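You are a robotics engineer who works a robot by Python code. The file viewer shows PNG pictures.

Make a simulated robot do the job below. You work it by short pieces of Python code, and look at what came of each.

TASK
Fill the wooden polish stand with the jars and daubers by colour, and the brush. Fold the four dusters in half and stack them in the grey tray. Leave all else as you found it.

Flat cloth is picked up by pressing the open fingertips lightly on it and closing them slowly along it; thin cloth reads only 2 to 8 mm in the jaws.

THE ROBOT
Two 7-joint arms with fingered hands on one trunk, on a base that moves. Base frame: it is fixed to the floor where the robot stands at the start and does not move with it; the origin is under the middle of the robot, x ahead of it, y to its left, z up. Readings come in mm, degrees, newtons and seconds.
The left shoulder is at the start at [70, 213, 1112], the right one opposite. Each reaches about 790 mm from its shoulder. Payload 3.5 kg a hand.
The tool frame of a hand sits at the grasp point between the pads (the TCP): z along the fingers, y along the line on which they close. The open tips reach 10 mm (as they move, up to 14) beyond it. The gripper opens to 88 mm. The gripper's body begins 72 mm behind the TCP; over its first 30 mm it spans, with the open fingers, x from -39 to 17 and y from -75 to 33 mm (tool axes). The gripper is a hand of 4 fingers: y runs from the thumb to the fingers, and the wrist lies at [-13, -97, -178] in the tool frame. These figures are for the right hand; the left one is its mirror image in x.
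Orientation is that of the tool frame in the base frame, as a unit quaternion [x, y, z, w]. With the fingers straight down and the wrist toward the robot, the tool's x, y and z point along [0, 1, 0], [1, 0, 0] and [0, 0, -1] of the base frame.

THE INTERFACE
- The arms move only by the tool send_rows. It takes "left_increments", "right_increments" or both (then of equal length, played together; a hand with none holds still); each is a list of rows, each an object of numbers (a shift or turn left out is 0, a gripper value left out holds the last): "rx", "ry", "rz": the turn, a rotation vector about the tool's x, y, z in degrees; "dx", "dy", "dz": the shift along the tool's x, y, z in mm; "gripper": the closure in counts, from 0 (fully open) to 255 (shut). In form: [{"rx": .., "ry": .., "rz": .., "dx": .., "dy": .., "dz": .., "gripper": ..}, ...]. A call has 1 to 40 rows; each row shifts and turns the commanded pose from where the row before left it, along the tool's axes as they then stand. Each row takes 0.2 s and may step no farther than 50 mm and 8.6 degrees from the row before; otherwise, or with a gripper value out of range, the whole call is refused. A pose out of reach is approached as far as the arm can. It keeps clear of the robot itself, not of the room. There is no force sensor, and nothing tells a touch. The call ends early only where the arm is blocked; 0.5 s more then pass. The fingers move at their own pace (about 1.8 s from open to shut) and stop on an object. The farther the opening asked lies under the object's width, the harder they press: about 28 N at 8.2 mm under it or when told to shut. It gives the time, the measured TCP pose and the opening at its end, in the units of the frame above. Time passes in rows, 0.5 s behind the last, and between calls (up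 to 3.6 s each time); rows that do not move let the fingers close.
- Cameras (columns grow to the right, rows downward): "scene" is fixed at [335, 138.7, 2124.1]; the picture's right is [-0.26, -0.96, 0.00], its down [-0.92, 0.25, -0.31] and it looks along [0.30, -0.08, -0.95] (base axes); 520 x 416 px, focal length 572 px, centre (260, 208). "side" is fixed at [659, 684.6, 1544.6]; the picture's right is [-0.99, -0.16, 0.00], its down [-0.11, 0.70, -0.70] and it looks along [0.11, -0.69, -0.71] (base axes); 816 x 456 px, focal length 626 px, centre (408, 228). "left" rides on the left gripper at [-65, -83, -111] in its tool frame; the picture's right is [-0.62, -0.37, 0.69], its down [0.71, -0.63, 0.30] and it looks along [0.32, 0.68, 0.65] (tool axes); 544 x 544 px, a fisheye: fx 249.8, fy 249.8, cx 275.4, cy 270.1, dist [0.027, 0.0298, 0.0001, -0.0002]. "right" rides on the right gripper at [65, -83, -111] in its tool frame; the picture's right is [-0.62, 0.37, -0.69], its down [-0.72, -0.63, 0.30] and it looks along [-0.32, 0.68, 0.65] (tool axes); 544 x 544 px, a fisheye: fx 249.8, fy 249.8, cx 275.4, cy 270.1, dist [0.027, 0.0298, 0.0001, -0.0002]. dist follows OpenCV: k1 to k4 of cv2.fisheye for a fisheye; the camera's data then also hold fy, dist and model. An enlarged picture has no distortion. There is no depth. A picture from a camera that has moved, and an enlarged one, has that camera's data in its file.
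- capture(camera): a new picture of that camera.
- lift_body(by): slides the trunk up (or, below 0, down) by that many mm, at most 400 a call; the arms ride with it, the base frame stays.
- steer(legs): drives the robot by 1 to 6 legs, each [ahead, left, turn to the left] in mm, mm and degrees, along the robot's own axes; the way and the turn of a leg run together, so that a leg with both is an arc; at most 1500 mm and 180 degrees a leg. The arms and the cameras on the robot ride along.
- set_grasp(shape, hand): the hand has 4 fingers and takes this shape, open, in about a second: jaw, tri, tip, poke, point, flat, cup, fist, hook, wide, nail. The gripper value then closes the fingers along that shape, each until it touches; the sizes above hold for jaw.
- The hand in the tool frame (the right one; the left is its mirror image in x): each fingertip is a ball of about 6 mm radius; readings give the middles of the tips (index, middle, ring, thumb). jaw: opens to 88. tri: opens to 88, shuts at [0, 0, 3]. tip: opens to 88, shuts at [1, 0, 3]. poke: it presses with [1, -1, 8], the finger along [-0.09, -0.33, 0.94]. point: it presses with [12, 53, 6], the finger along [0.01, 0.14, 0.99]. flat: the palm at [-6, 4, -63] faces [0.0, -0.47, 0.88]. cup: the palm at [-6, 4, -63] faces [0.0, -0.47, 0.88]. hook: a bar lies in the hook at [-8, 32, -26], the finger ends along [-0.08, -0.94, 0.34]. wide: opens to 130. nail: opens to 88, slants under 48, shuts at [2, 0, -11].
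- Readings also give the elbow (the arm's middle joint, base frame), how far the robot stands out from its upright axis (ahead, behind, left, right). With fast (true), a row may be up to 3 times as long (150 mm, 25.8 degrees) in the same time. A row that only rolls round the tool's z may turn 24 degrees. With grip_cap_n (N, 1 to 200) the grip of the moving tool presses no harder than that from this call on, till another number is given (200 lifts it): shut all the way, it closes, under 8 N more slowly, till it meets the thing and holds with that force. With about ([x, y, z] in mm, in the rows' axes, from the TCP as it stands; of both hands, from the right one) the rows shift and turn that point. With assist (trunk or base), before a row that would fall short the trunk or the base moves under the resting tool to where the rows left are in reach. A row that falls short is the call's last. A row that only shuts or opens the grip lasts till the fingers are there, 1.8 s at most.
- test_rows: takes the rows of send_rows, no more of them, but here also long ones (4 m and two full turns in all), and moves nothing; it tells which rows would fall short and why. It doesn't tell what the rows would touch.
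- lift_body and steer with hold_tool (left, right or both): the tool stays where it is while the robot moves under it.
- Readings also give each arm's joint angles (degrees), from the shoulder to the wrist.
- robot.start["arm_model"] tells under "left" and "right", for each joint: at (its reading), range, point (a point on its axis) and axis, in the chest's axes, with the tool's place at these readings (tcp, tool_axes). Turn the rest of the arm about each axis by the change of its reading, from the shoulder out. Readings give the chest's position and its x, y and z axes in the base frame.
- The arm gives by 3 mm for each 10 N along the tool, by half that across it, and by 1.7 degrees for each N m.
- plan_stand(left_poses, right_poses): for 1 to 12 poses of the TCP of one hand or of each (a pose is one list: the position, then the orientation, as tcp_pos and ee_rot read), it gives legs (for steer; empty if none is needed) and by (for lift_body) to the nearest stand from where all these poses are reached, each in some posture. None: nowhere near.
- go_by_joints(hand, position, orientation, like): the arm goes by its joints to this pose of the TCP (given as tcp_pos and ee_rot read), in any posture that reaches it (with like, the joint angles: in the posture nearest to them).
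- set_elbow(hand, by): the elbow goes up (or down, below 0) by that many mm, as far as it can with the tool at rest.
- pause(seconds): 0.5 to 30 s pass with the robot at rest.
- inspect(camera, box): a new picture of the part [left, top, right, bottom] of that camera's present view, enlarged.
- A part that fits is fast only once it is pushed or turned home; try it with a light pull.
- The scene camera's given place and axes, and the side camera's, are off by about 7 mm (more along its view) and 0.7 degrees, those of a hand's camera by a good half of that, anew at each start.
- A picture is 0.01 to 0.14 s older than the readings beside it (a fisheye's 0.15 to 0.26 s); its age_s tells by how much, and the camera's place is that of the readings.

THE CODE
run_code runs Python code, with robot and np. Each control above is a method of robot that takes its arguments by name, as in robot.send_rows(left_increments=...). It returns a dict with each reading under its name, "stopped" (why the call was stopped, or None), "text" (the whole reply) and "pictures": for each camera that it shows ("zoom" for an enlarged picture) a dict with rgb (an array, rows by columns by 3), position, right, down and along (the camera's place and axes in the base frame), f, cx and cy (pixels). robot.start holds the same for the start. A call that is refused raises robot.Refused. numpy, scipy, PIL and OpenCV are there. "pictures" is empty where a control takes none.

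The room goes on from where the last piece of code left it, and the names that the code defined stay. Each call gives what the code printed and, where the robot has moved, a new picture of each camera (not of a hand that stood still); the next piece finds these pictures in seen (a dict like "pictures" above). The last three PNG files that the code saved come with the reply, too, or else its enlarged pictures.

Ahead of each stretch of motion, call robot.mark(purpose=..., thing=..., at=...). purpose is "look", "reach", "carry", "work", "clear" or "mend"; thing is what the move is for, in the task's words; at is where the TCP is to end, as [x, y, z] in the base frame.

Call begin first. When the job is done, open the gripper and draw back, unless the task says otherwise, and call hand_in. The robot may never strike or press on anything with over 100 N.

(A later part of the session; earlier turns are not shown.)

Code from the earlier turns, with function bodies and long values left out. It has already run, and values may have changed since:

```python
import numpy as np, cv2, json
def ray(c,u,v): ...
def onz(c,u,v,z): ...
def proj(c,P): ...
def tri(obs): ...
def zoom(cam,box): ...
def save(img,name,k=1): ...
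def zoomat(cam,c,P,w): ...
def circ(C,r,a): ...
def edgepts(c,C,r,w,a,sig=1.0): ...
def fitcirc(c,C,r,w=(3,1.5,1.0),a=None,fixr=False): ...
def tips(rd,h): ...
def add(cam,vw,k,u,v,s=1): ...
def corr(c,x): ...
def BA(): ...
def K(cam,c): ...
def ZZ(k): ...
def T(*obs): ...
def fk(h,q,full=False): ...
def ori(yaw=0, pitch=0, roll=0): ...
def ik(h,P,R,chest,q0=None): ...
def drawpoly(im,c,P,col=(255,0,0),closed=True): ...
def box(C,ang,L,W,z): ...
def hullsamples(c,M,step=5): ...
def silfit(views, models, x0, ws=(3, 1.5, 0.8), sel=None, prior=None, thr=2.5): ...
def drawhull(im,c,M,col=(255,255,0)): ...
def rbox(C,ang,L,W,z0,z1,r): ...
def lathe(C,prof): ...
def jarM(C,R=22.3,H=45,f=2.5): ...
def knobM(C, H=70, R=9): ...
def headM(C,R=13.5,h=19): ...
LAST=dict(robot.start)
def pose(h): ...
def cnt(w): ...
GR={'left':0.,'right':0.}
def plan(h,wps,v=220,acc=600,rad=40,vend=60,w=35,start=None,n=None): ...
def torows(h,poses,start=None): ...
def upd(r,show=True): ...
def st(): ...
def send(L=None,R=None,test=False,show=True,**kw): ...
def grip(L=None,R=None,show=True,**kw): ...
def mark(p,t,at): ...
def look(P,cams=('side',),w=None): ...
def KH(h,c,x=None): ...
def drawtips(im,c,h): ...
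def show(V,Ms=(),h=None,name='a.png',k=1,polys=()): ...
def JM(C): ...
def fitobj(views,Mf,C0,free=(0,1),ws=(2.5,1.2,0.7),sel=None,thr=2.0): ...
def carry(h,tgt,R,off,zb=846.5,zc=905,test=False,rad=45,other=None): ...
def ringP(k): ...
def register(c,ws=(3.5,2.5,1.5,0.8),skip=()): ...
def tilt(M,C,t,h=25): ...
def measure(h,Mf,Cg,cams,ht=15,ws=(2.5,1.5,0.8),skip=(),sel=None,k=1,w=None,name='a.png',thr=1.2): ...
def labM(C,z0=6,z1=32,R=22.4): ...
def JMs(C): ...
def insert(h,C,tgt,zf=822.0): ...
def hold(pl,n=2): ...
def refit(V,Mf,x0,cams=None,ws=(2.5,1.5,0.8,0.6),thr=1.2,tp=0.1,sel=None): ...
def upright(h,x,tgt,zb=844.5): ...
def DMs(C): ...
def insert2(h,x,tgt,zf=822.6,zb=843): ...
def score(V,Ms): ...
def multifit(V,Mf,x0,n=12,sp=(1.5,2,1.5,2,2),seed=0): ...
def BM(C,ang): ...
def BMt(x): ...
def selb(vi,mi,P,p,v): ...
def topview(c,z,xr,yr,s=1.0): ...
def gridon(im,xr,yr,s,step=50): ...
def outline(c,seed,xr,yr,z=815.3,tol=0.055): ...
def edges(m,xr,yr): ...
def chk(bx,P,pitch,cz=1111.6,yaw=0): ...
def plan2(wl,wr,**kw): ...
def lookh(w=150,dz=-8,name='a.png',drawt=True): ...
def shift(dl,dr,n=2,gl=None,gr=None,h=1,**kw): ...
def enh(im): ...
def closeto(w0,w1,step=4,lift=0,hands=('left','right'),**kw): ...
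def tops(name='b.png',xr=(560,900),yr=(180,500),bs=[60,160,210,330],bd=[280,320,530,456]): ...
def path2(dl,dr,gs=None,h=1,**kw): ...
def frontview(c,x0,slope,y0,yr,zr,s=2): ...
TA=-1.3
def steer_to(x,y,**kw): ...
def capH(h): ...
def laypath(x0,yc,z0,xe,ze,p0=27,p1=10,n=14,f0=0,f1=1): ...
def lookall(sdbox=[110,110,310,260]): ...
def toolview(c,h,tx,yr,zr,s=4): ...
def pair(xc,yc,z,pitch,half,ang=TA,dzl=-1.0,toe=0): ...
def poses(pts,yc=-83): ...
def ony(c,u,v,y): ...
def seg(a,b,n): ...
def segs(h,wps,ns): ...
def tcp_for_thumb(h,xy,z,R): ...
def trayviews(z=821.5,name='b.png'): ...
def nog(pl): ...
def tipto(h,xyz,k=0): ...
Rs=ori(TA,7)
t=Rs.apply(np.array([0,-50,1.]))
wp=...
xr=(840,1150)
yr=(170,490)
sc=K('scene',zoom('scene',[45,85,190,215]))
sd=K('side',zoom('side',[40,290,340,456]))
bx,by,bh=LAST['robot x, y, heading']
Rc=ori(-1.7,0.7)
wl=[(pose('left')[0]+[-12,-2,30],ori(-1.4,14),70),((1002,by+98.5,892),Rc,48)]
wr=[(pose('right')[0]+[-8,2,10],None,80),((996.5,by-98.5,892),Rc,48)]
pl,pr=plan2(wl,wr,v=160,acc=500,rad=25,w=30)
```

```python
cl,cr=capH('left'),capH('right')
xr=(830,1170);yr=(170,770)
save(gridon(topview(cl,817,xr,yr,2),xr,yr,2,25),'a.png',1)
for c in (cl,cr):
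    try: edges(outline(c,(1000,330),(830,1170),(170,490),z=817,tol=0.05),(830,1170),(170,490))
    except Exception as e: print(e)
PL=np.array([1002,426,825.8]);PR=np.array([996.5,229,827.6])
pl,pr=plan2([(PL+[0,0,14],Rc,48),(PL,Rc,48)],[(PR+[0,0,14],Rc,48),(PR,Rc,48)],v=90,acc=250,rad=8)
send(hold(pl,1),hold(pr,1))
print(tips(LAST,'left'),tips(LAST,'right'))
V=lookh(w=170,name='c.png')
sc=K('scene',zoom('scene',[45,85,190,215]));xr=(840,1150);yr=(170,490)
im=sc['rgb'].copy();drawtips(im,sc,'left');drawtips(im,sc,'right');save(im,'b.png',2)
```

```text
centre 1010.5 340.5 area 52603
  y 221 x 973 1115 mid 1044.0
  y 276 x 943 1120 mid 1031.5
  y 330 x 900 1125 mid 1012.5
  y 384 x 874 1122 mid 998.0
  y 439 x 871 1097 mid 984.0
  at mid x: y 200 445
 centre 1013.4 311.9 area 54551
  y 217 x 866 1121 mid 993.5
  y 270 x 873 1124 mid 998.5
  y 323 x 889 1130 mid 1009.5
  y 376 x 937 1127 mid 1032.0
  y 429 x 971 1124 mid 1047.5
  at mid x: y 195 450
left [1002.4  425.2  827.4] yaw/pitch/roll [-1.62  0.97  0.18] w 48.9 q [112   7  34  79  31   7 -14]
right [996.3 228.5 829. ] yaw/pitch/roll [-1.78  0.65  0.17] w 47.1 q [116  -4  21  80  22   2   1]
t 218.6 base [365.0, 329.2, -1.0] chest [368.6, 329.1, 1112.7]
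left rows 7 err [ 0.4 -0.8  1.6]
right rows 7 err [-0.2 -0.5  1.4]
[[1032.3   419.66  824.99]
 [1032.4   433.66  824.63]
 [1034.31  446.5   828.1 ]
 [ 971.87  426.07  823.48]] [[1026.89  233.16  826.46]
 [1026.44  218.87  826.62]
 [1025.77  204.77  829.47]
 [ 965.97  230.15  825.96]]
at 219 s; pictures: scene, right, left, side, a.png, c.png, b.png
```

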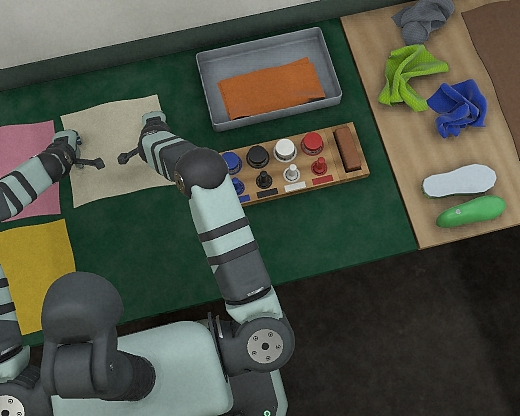

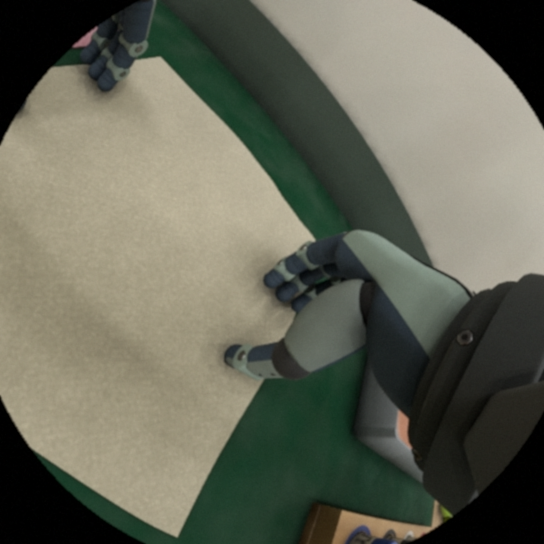

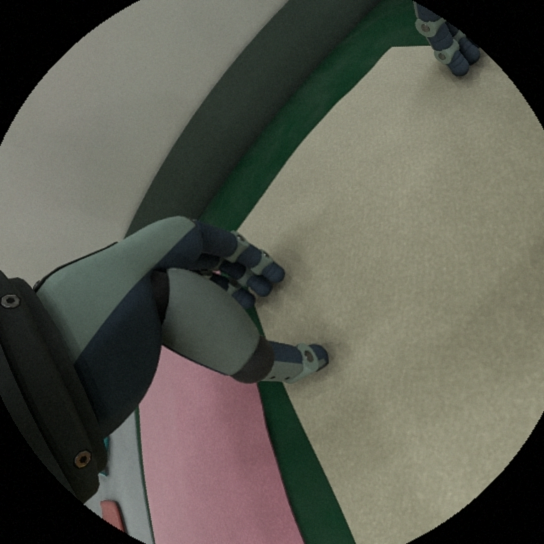

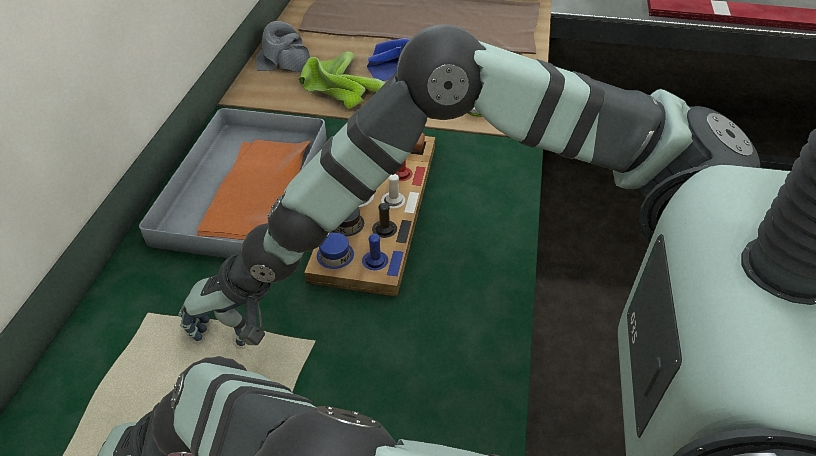

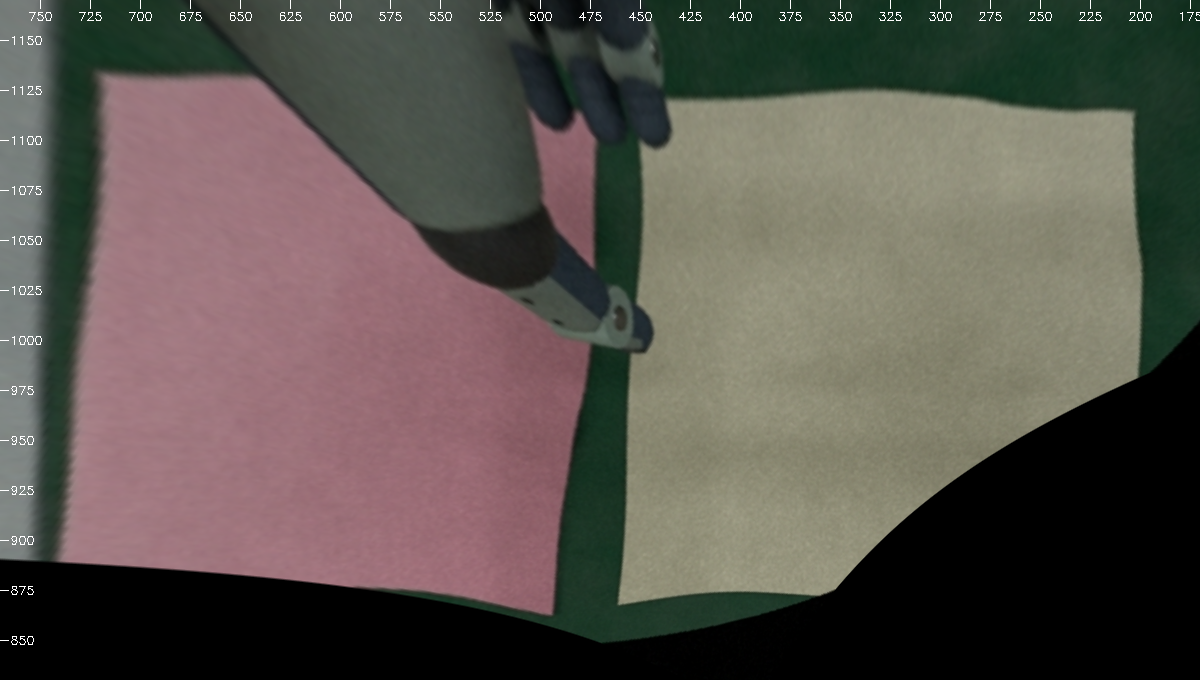

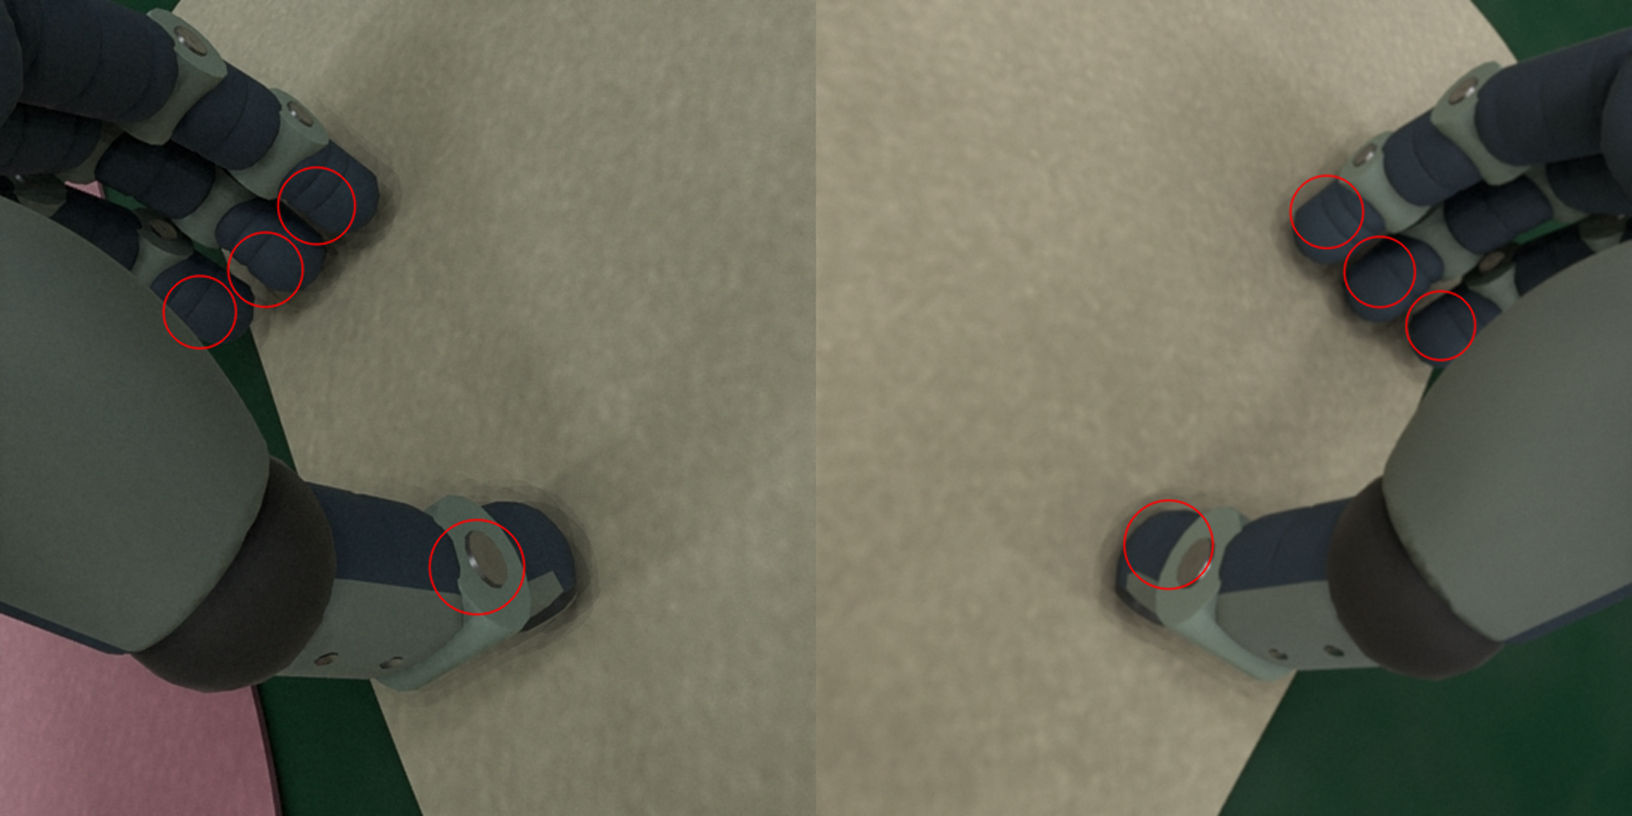

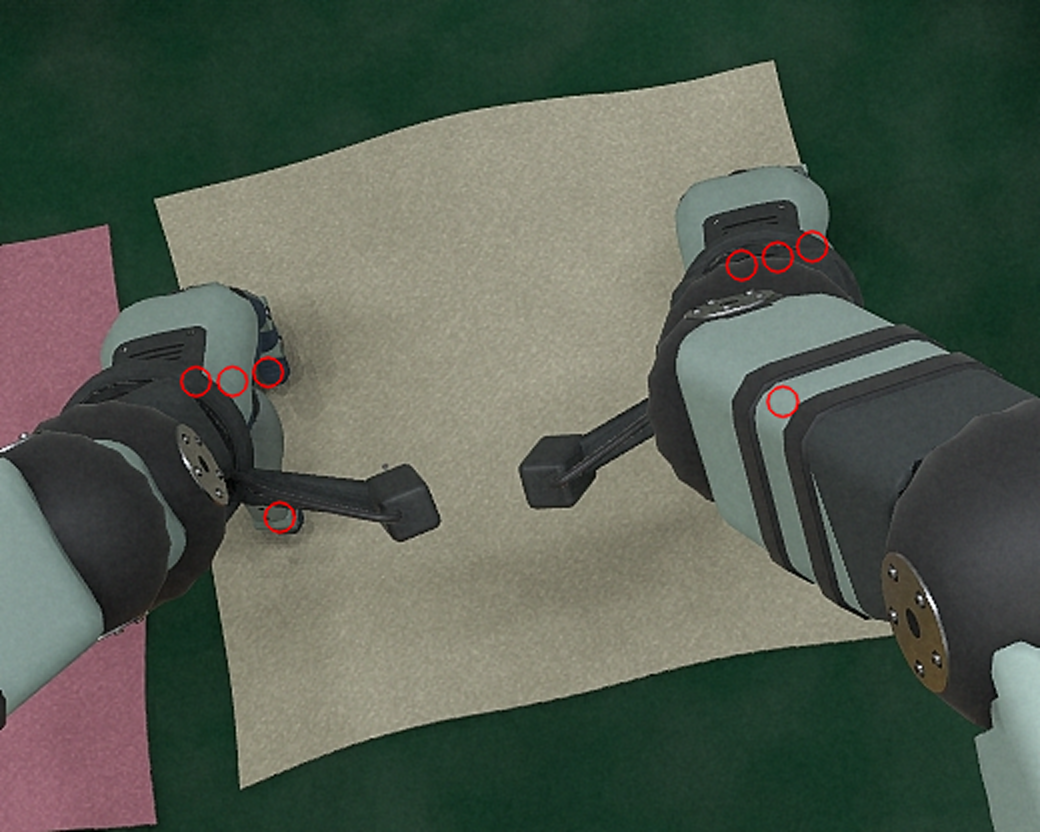

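```python
mark('work','cream duster',pose('right')[0]+[5,0,0])
d=[[1*(i+1),0,-0.6] for i in range(5)]
path2(d,d,gs=[44,39,34,29,24],h=1,grip_cap_n=20)
print(tips(LAST,'left'),tips(LAST,'right'))
def pinchview(box,xr,yr,name='b.png'):
    sc=K('scene',zoom('scene',box));cl,cr=capH('left'),capH('right');T=[]
    for c in (sc,cl,cr):
        im=gridon(topview(c,817,xr,yr,1.7),xr,yr,1.7,25)
        for h in('left','right'):
            for t in tips(LAST,h): cv2.circle(im,(int((yr[1]-t[1])*1.7),int((xr[1]-t[0])*1.7)),4,(255,0,0),1)
        T.append(im)
    save(np.hstack(T),name,1);return sc,cl,cr
sc,cl,cr=pinchview([45,85,190,215],(840,1150),(170,490))
edges(outline(sc,(1080,330),(830,1170),(170,490),z=817,tol=0.05),(830,1170),(170,490))
V=lookh(w=170,name='c.png',drawt=False)
```

```text
left [1007.8  425.4  826.8] yaw/pitch/roll [-1.62  0.97  0.18] w 20.5 q [111   7  34  78  30   6 -14]
right [1001.1  228.4  828. ] yaw/pitch/roll [-1.78  0.65  0.17] w 13.5 q [116  -4  21  78  21   2   1]
t 220.2 base [365.0, 329.2, -1.0] chest [368.7, 328.9, 1112.7]
left rows 6 err [0.4 0.2 0. ]
right rows 6 err [-0.2 -0.1 -0.4]
[[1025.9   419.6   823.59]
 [1025.28  433.02  823.72]
 [1026.01  446.99  827.27]
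 [ 991.66  426.46  824.63]] [[1011.27  232.5   824.93]
 [1013.77  219.81  825.22]
 [1010.3   205.6   827.24]
 [ 993.93  229.23  827.32]]
 centre 1008.6 341.3 area 43561
  y 223 x 1074 1116 mid 1095.0
  y 276 x 892 1121 mid 1006.5
  y 330 x 889 1127 mid 1008.0
  y 384 x 890 1124 mid 1007.0
  y 437 x 887 1123 mid 1005.0
  at mid x: y 273 422
at 220 s; pictures: scene, right, left, side, b.png, c.png
```

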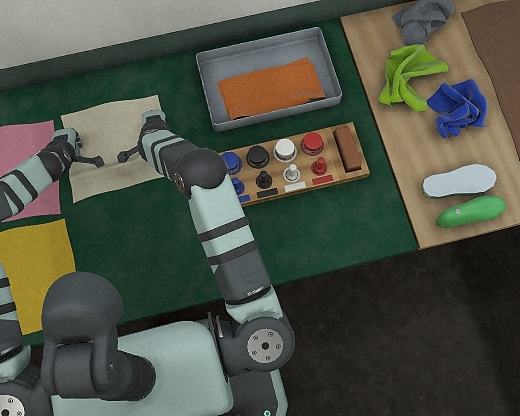

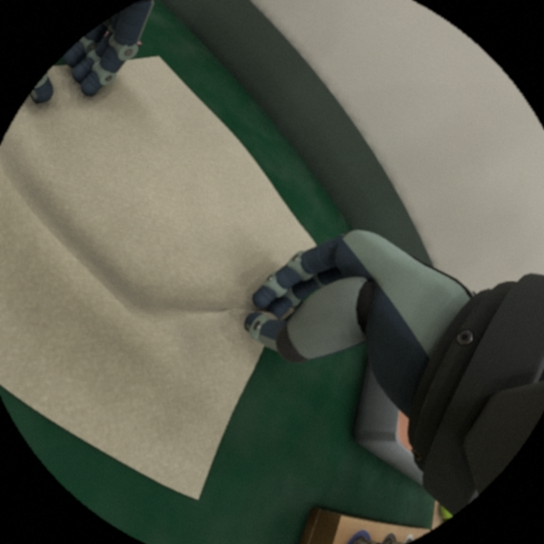

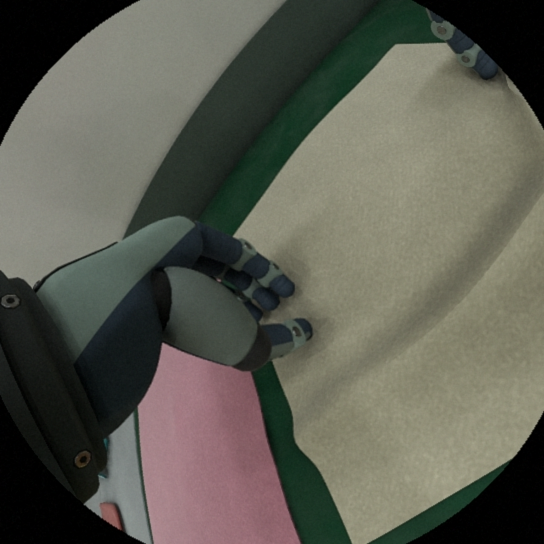

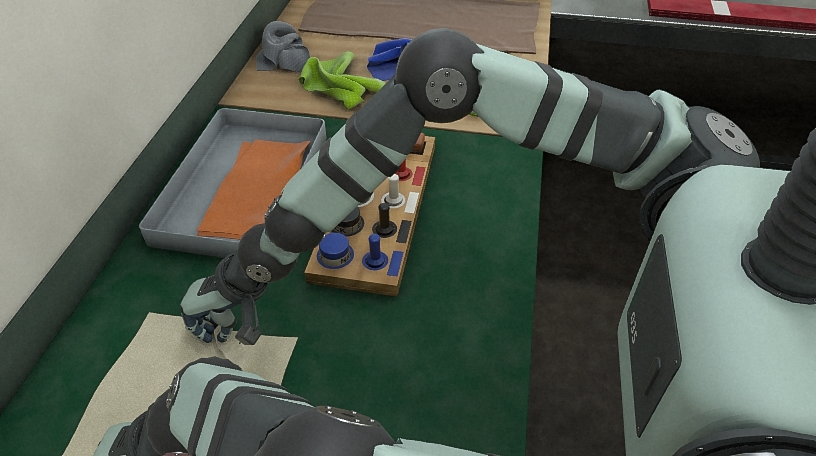

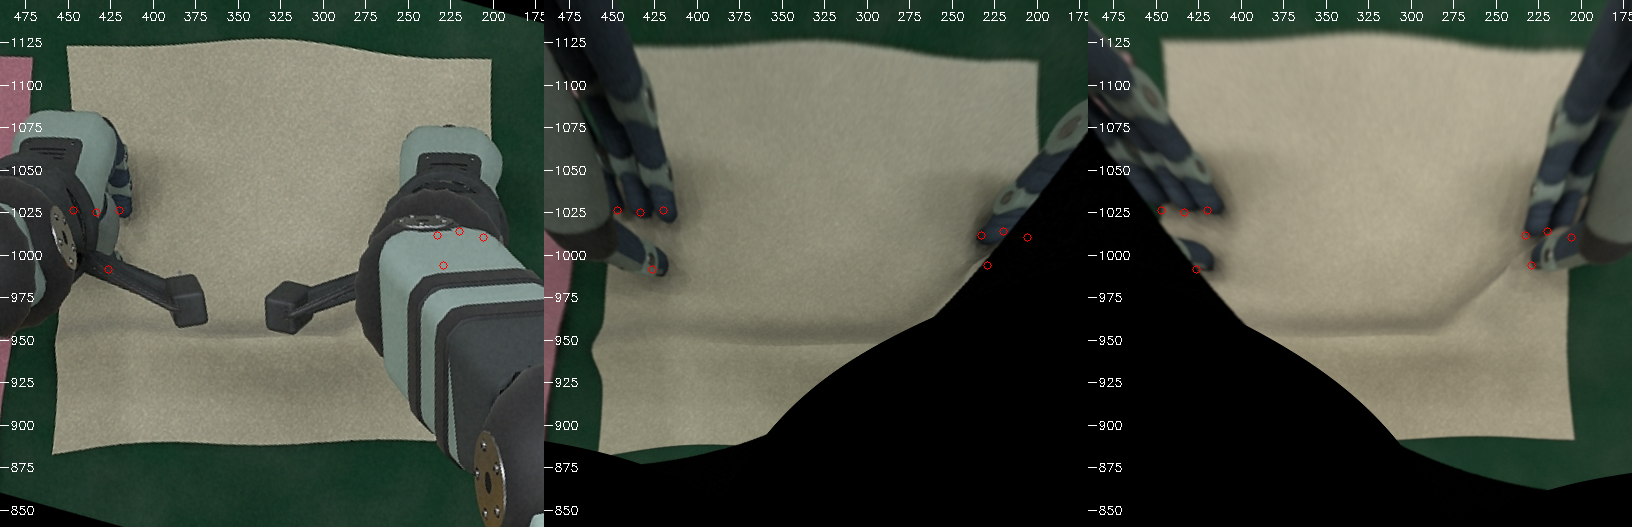

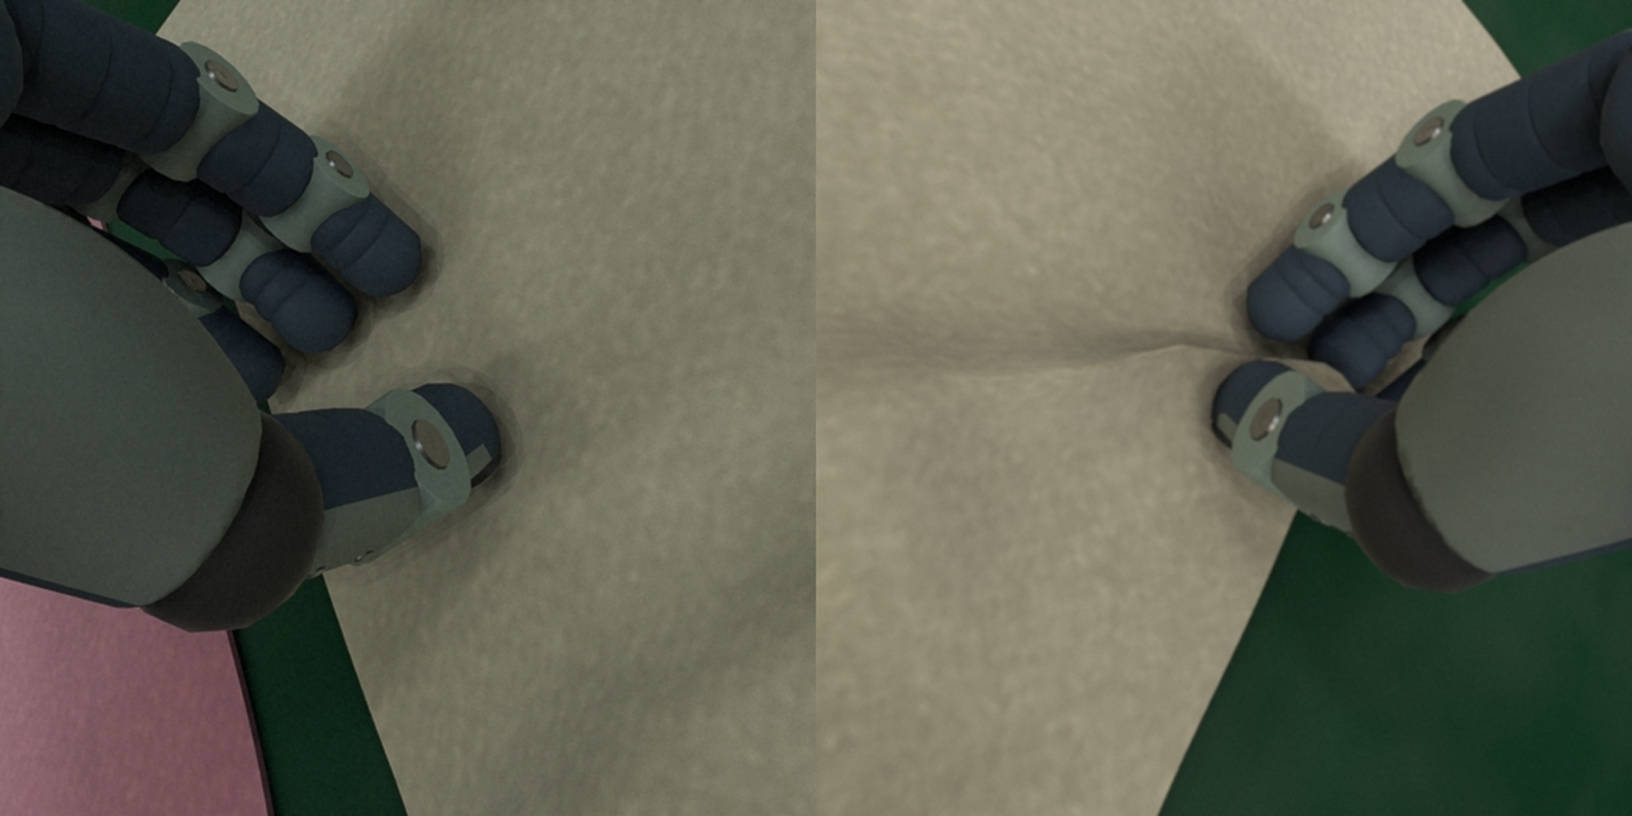

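```python
mark('mend','cream duster',[1010,426,843])
P,_=pose('left');Rl=ori(-1.7,0.2)
send(L=hold(segs('left',[(P+[0,0,7],None,None),((1010,426,843),Rl,62)],[1,3]),1))
print(tips(LAST,'left'),tips(LAST,'right'))
sc,cl,cr=pinchview([45,85,190,215],(840,1150),(170,490))
V=lookh(w=220,dz=-20,name='c.png',drawt=False)
sd=K('side',zoom('side',[140,280,300,380]));save(sd,'a.png',1.5)
```

```text
left [1009.   426.   842.2] yaw/pitch/roll [-1.62  0.25 -0.24] w 58.0 q [113   7  34  78  31   4 -14]
right [1002.5  228.2  828.6] yaw/pitch/roll [-1.95  0.73  0.09] w 11.2 q [116  -4  20  78  21   1   1]
t 221.7 base [365.0, 329.2, -1.0] chest [368.8, 329.0, 1112.6]
left rows 5 err [-1.   0.  -0.8]
[[1045.86  420.24  839.28]
 [1045.57  434.36  838.92]
 [1046.62  447.54  842.26]
 [ 972.51  426.52  839.65]] [[1013.52  233.63  826.15]
 [1014.14  219.2   825.94]
 [1008.9   204.67  829.15]
 [ 993.84  228.6   826.19]]
at 222 s; pictures: scene, left, side, b.png, c.png, a.png
```

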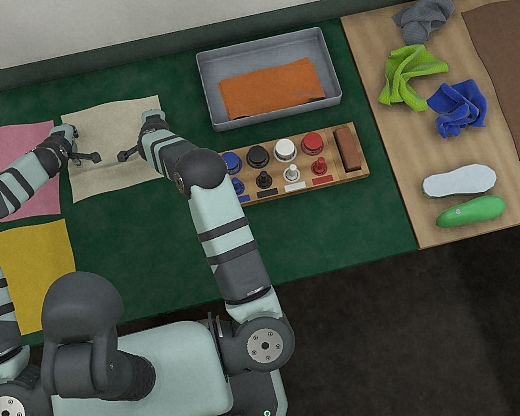

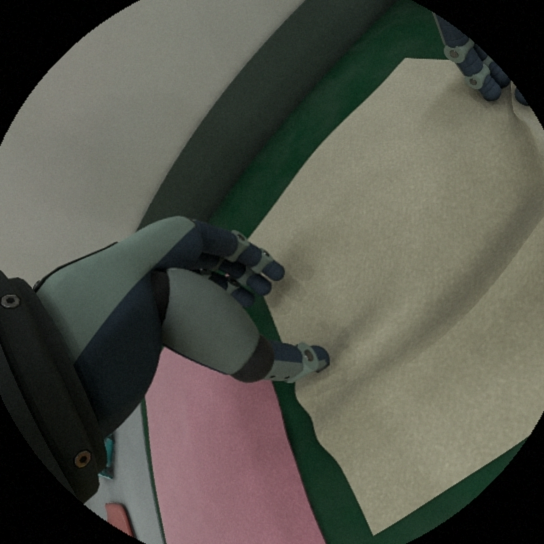

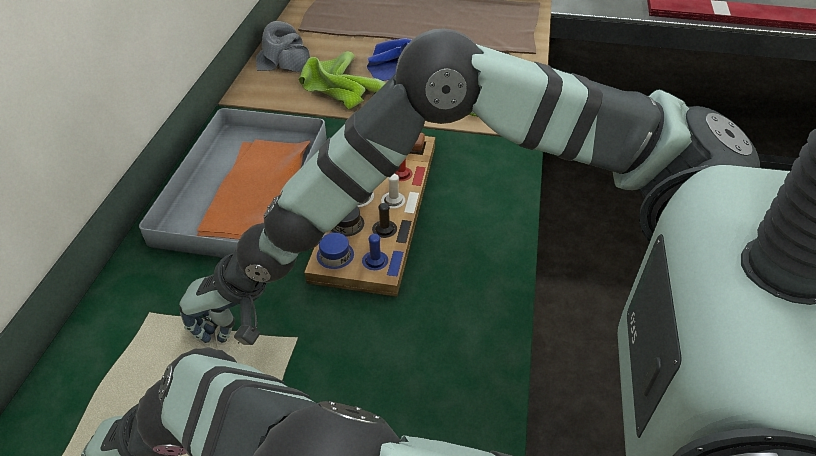

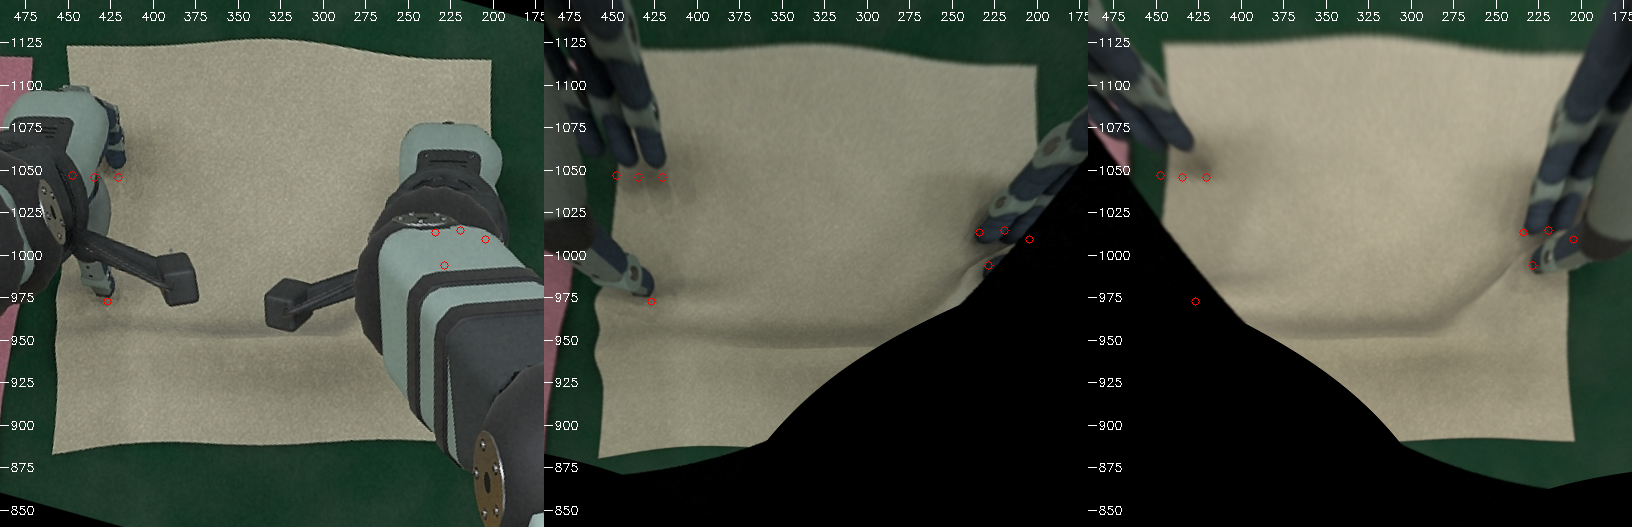

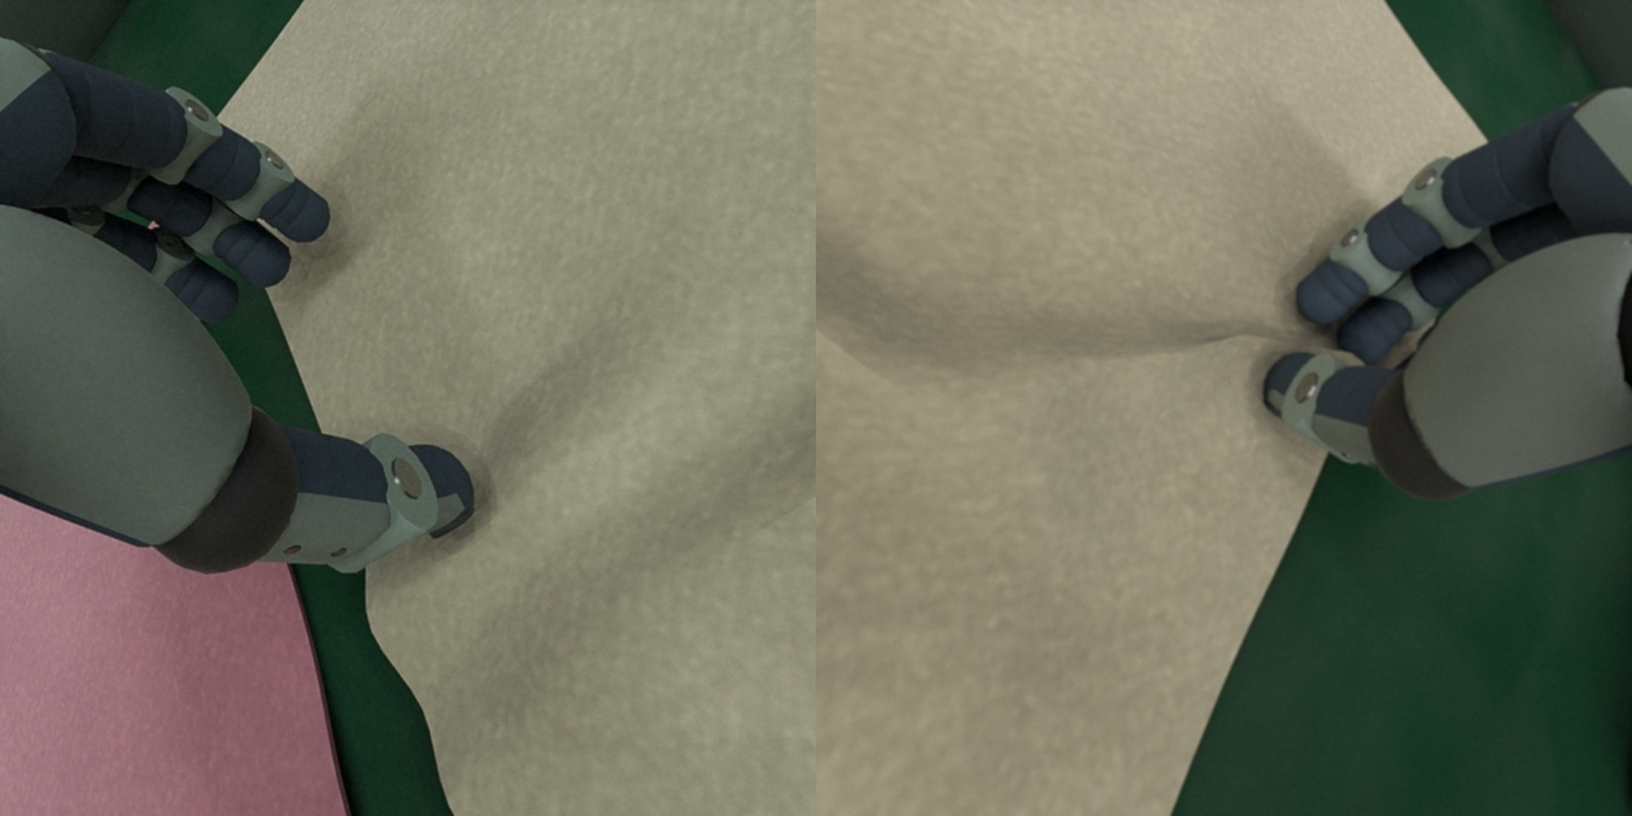

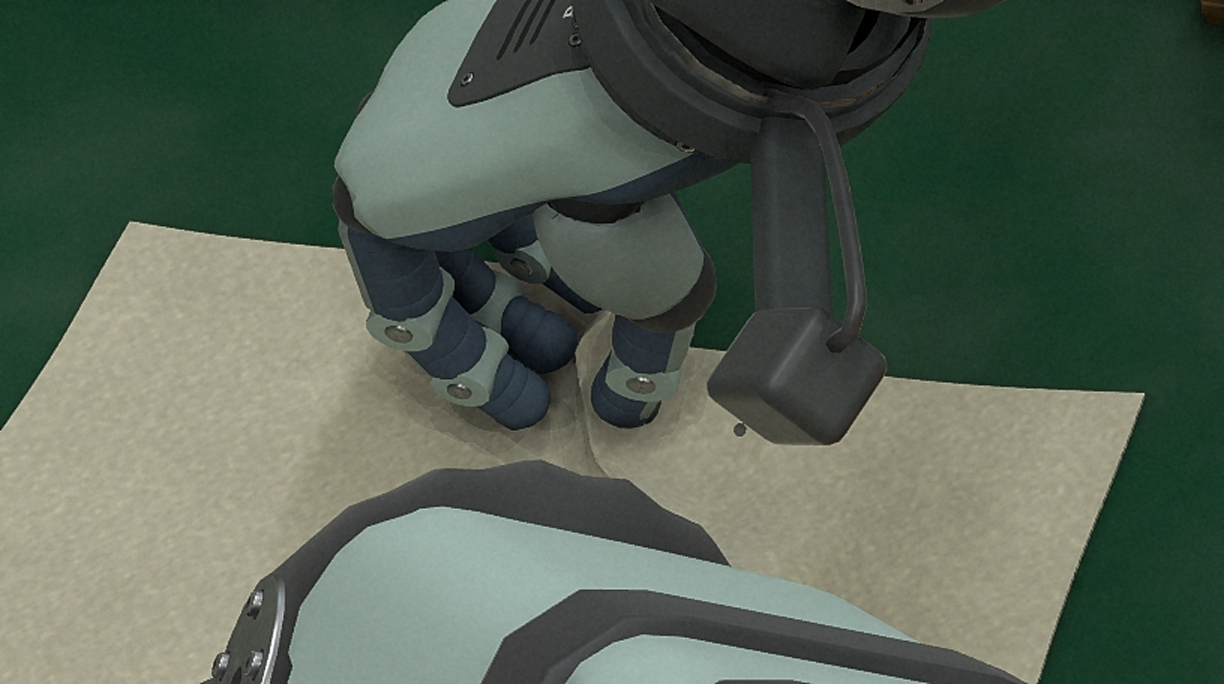

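```python
mark('work','cream duster',[1021,426,826])
pl=segs('left',[((1010,426,830),Rl,62),((1010,426,825.2),Rl,62),((1010,426,825.2),Rl,62),((1021,426,825.2),Rl,56)],[1,1,1,2])
send(L=hold(pl,1))
print(tips(LAST,'left'),tips(LAST,'right'))
sc,cl,cr=pinchview([45,85,190,215],(840,1150),(170,490))
V=lookh(w=200,dz=-8,name='c.png',drawt=False)
```

```text
left [1021.9  425.9  826.3] yaw/pitch/roll [-1.62  0.41 -0.24] w 39.5 q [110   6  34  72  30   2 -16]
right [1002.3  228.3  828.6] yaw/pitch/roll [-1.95  0.73  0.09] w 10.9 q [115  -4  20  78  21   1   1]
t 223.4 base [365.0, 329.2, -1.0] chest [368.4, 328.9, 1112.6]
left rows 6 err [ 0.9 -0.1  1.1]
[[1047.46  419.86  823.81]
 [1051.66  434.15  823.87]
 [1048.35  448.56  826.99]
 [1002.61  426.24  824.56]] [[1013.32  233.73  826.15]
 [1013.94  219.3   825.94]
 [1008.7   204.77  829.15]
 [ 993.64  228.7   826.19]]
at 223 s; pictures: scene, left, side, b.png, c.png
```

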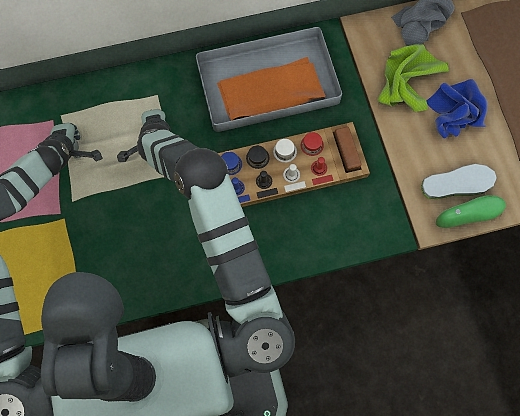

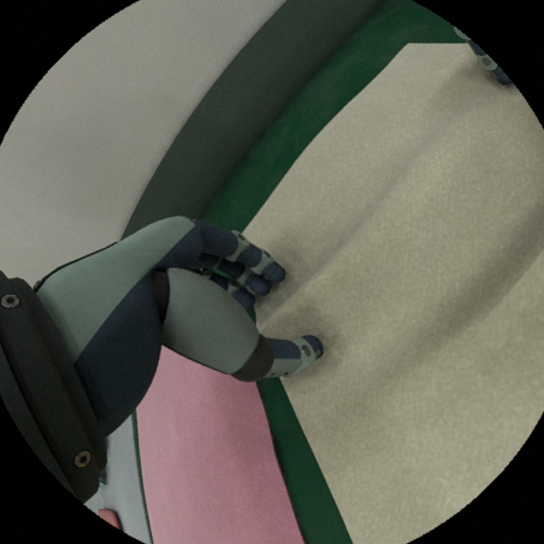

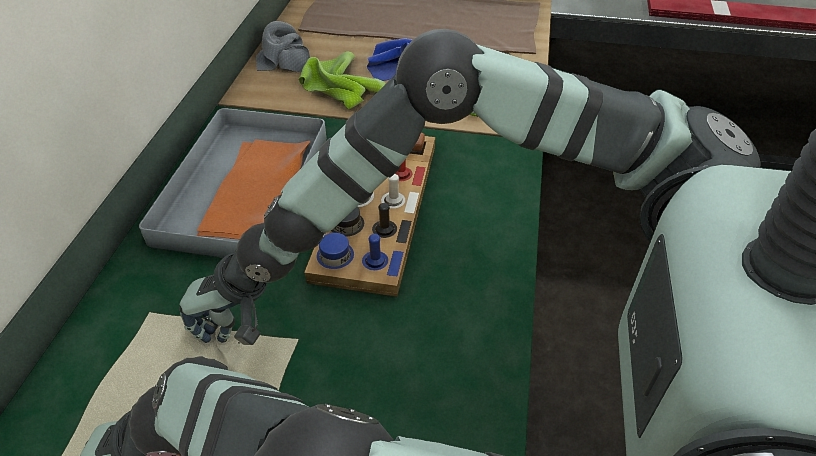

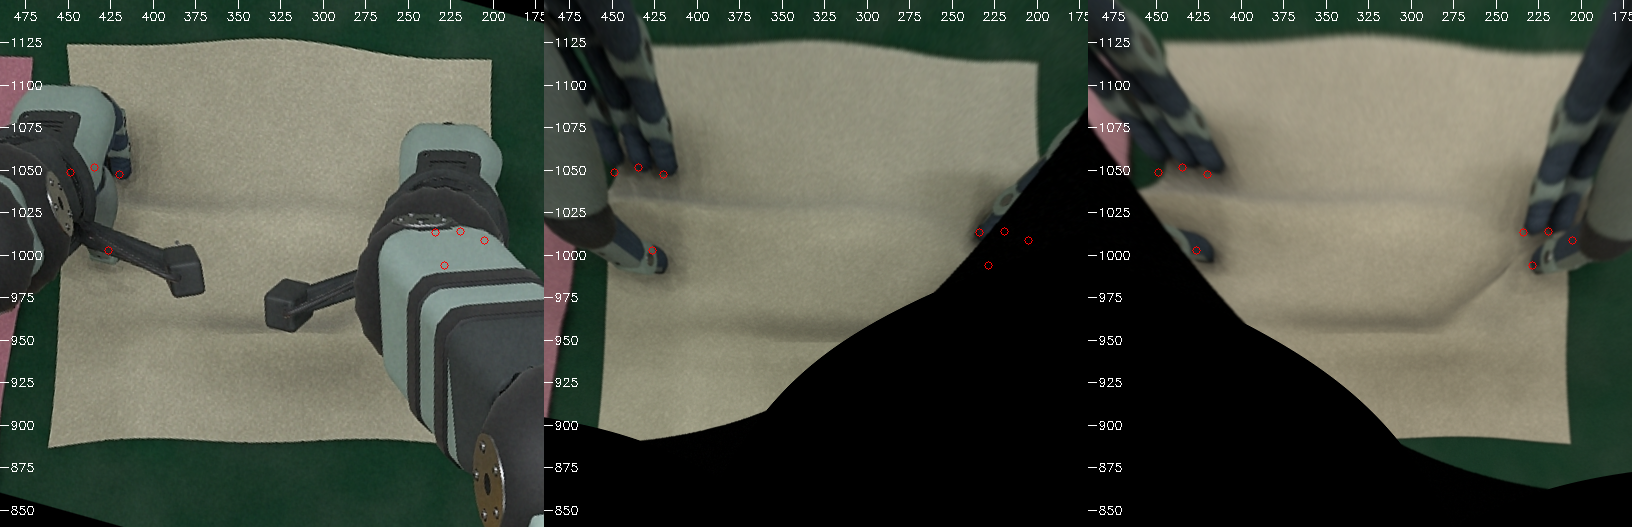

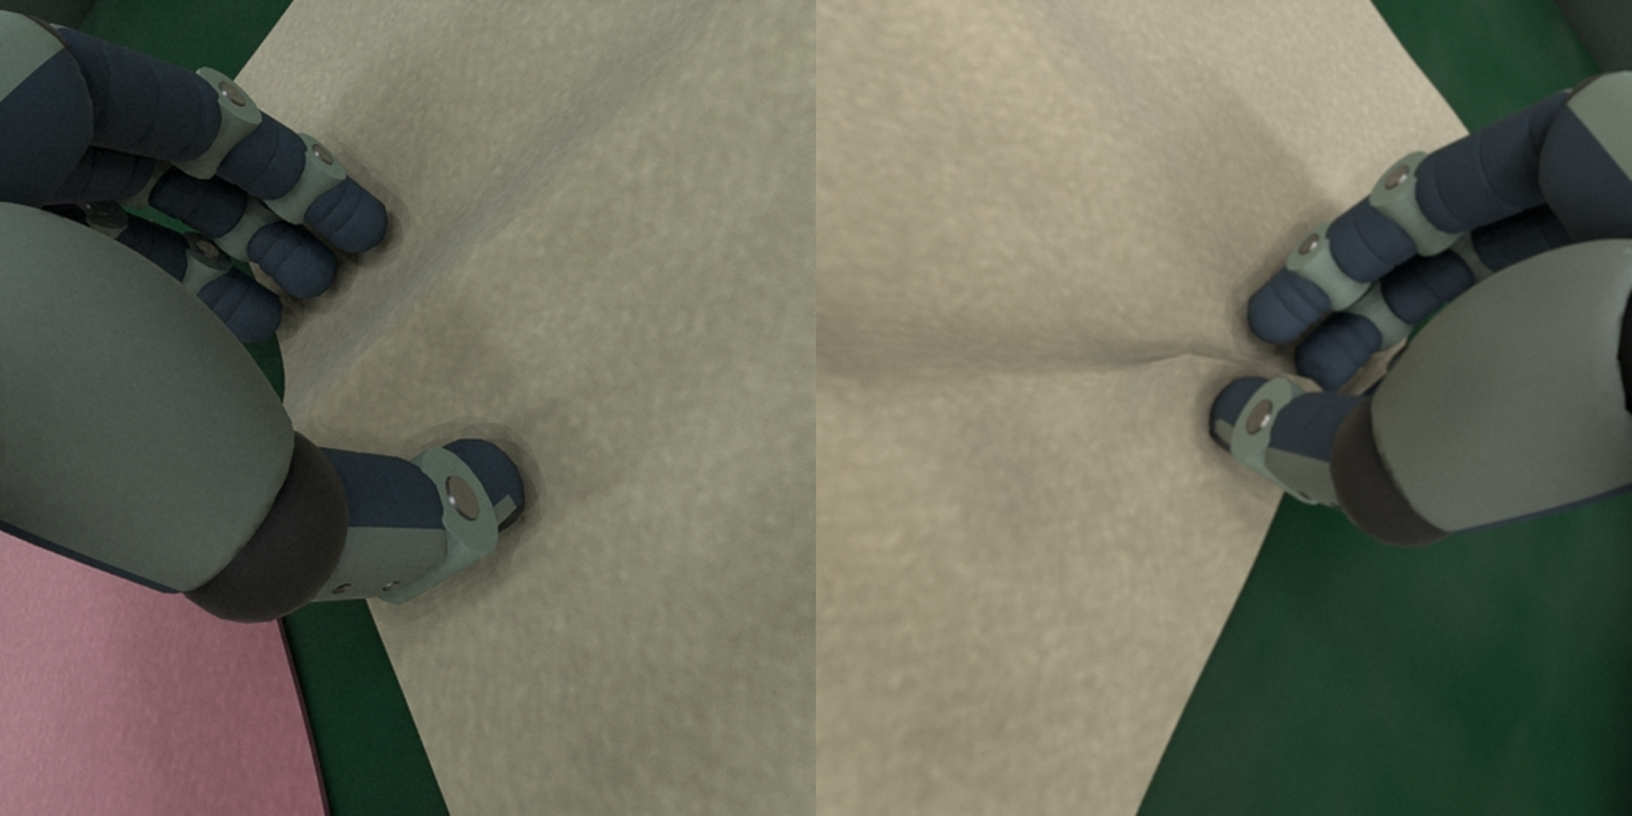

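```python
P,R0=pose('left');Rn=ori(-1.7,-3)
mark('work','cream duster',P+[-19,0,1])
pl=[(P+[-1,0,1.0],ori(-1.7,-1.5),None),(P+[-6,0,1.6],Rn,None),(P+[-13,0,1.6],Rn,None),(P+[-19,0,1.6],Rn,None)]
send(L=hold(pl,1))
print(tips(LAST,'left'),tips(LAST,'right'))
sc,cl,cr=pinchview([45,85,190,215],(840,1150),(170,490))
V=lookh(w=200,dz=-8,name='c.png',drawt=False)
```

```text
left [1002.9  425.6  828.2] yaw/pitch/roll [-2.02 -3.09  0.27] w 58.5 q [112   6  34  75  31   0 -15]
right [1002.1  228.2  828.7] yaw/pitch/roll [-1.78  0.73  0.09] w 10.9 q [116  -4  20  78  21   1   1]
t 224.9 base [365.0, 329.2, -1.0] chest [368.4, 328.9, 1112.6]
left rows 5 err [ 0.  -0.3  0.3]
[[1036.36  418.83  823.15]
 [1040.17  433.    823.24]
 [1037.12  447.01  826.3 ]
 [ 967.92  427.25  826.99]] [[1013.11  233.66  826.25]
 [1013.76  219.24  826.04]
 [1008.56  204.69  829.25]
 [ 993.44  228.57  826.29]]
at 225 s; pictures: scene, left, side, b.png, c.png
```

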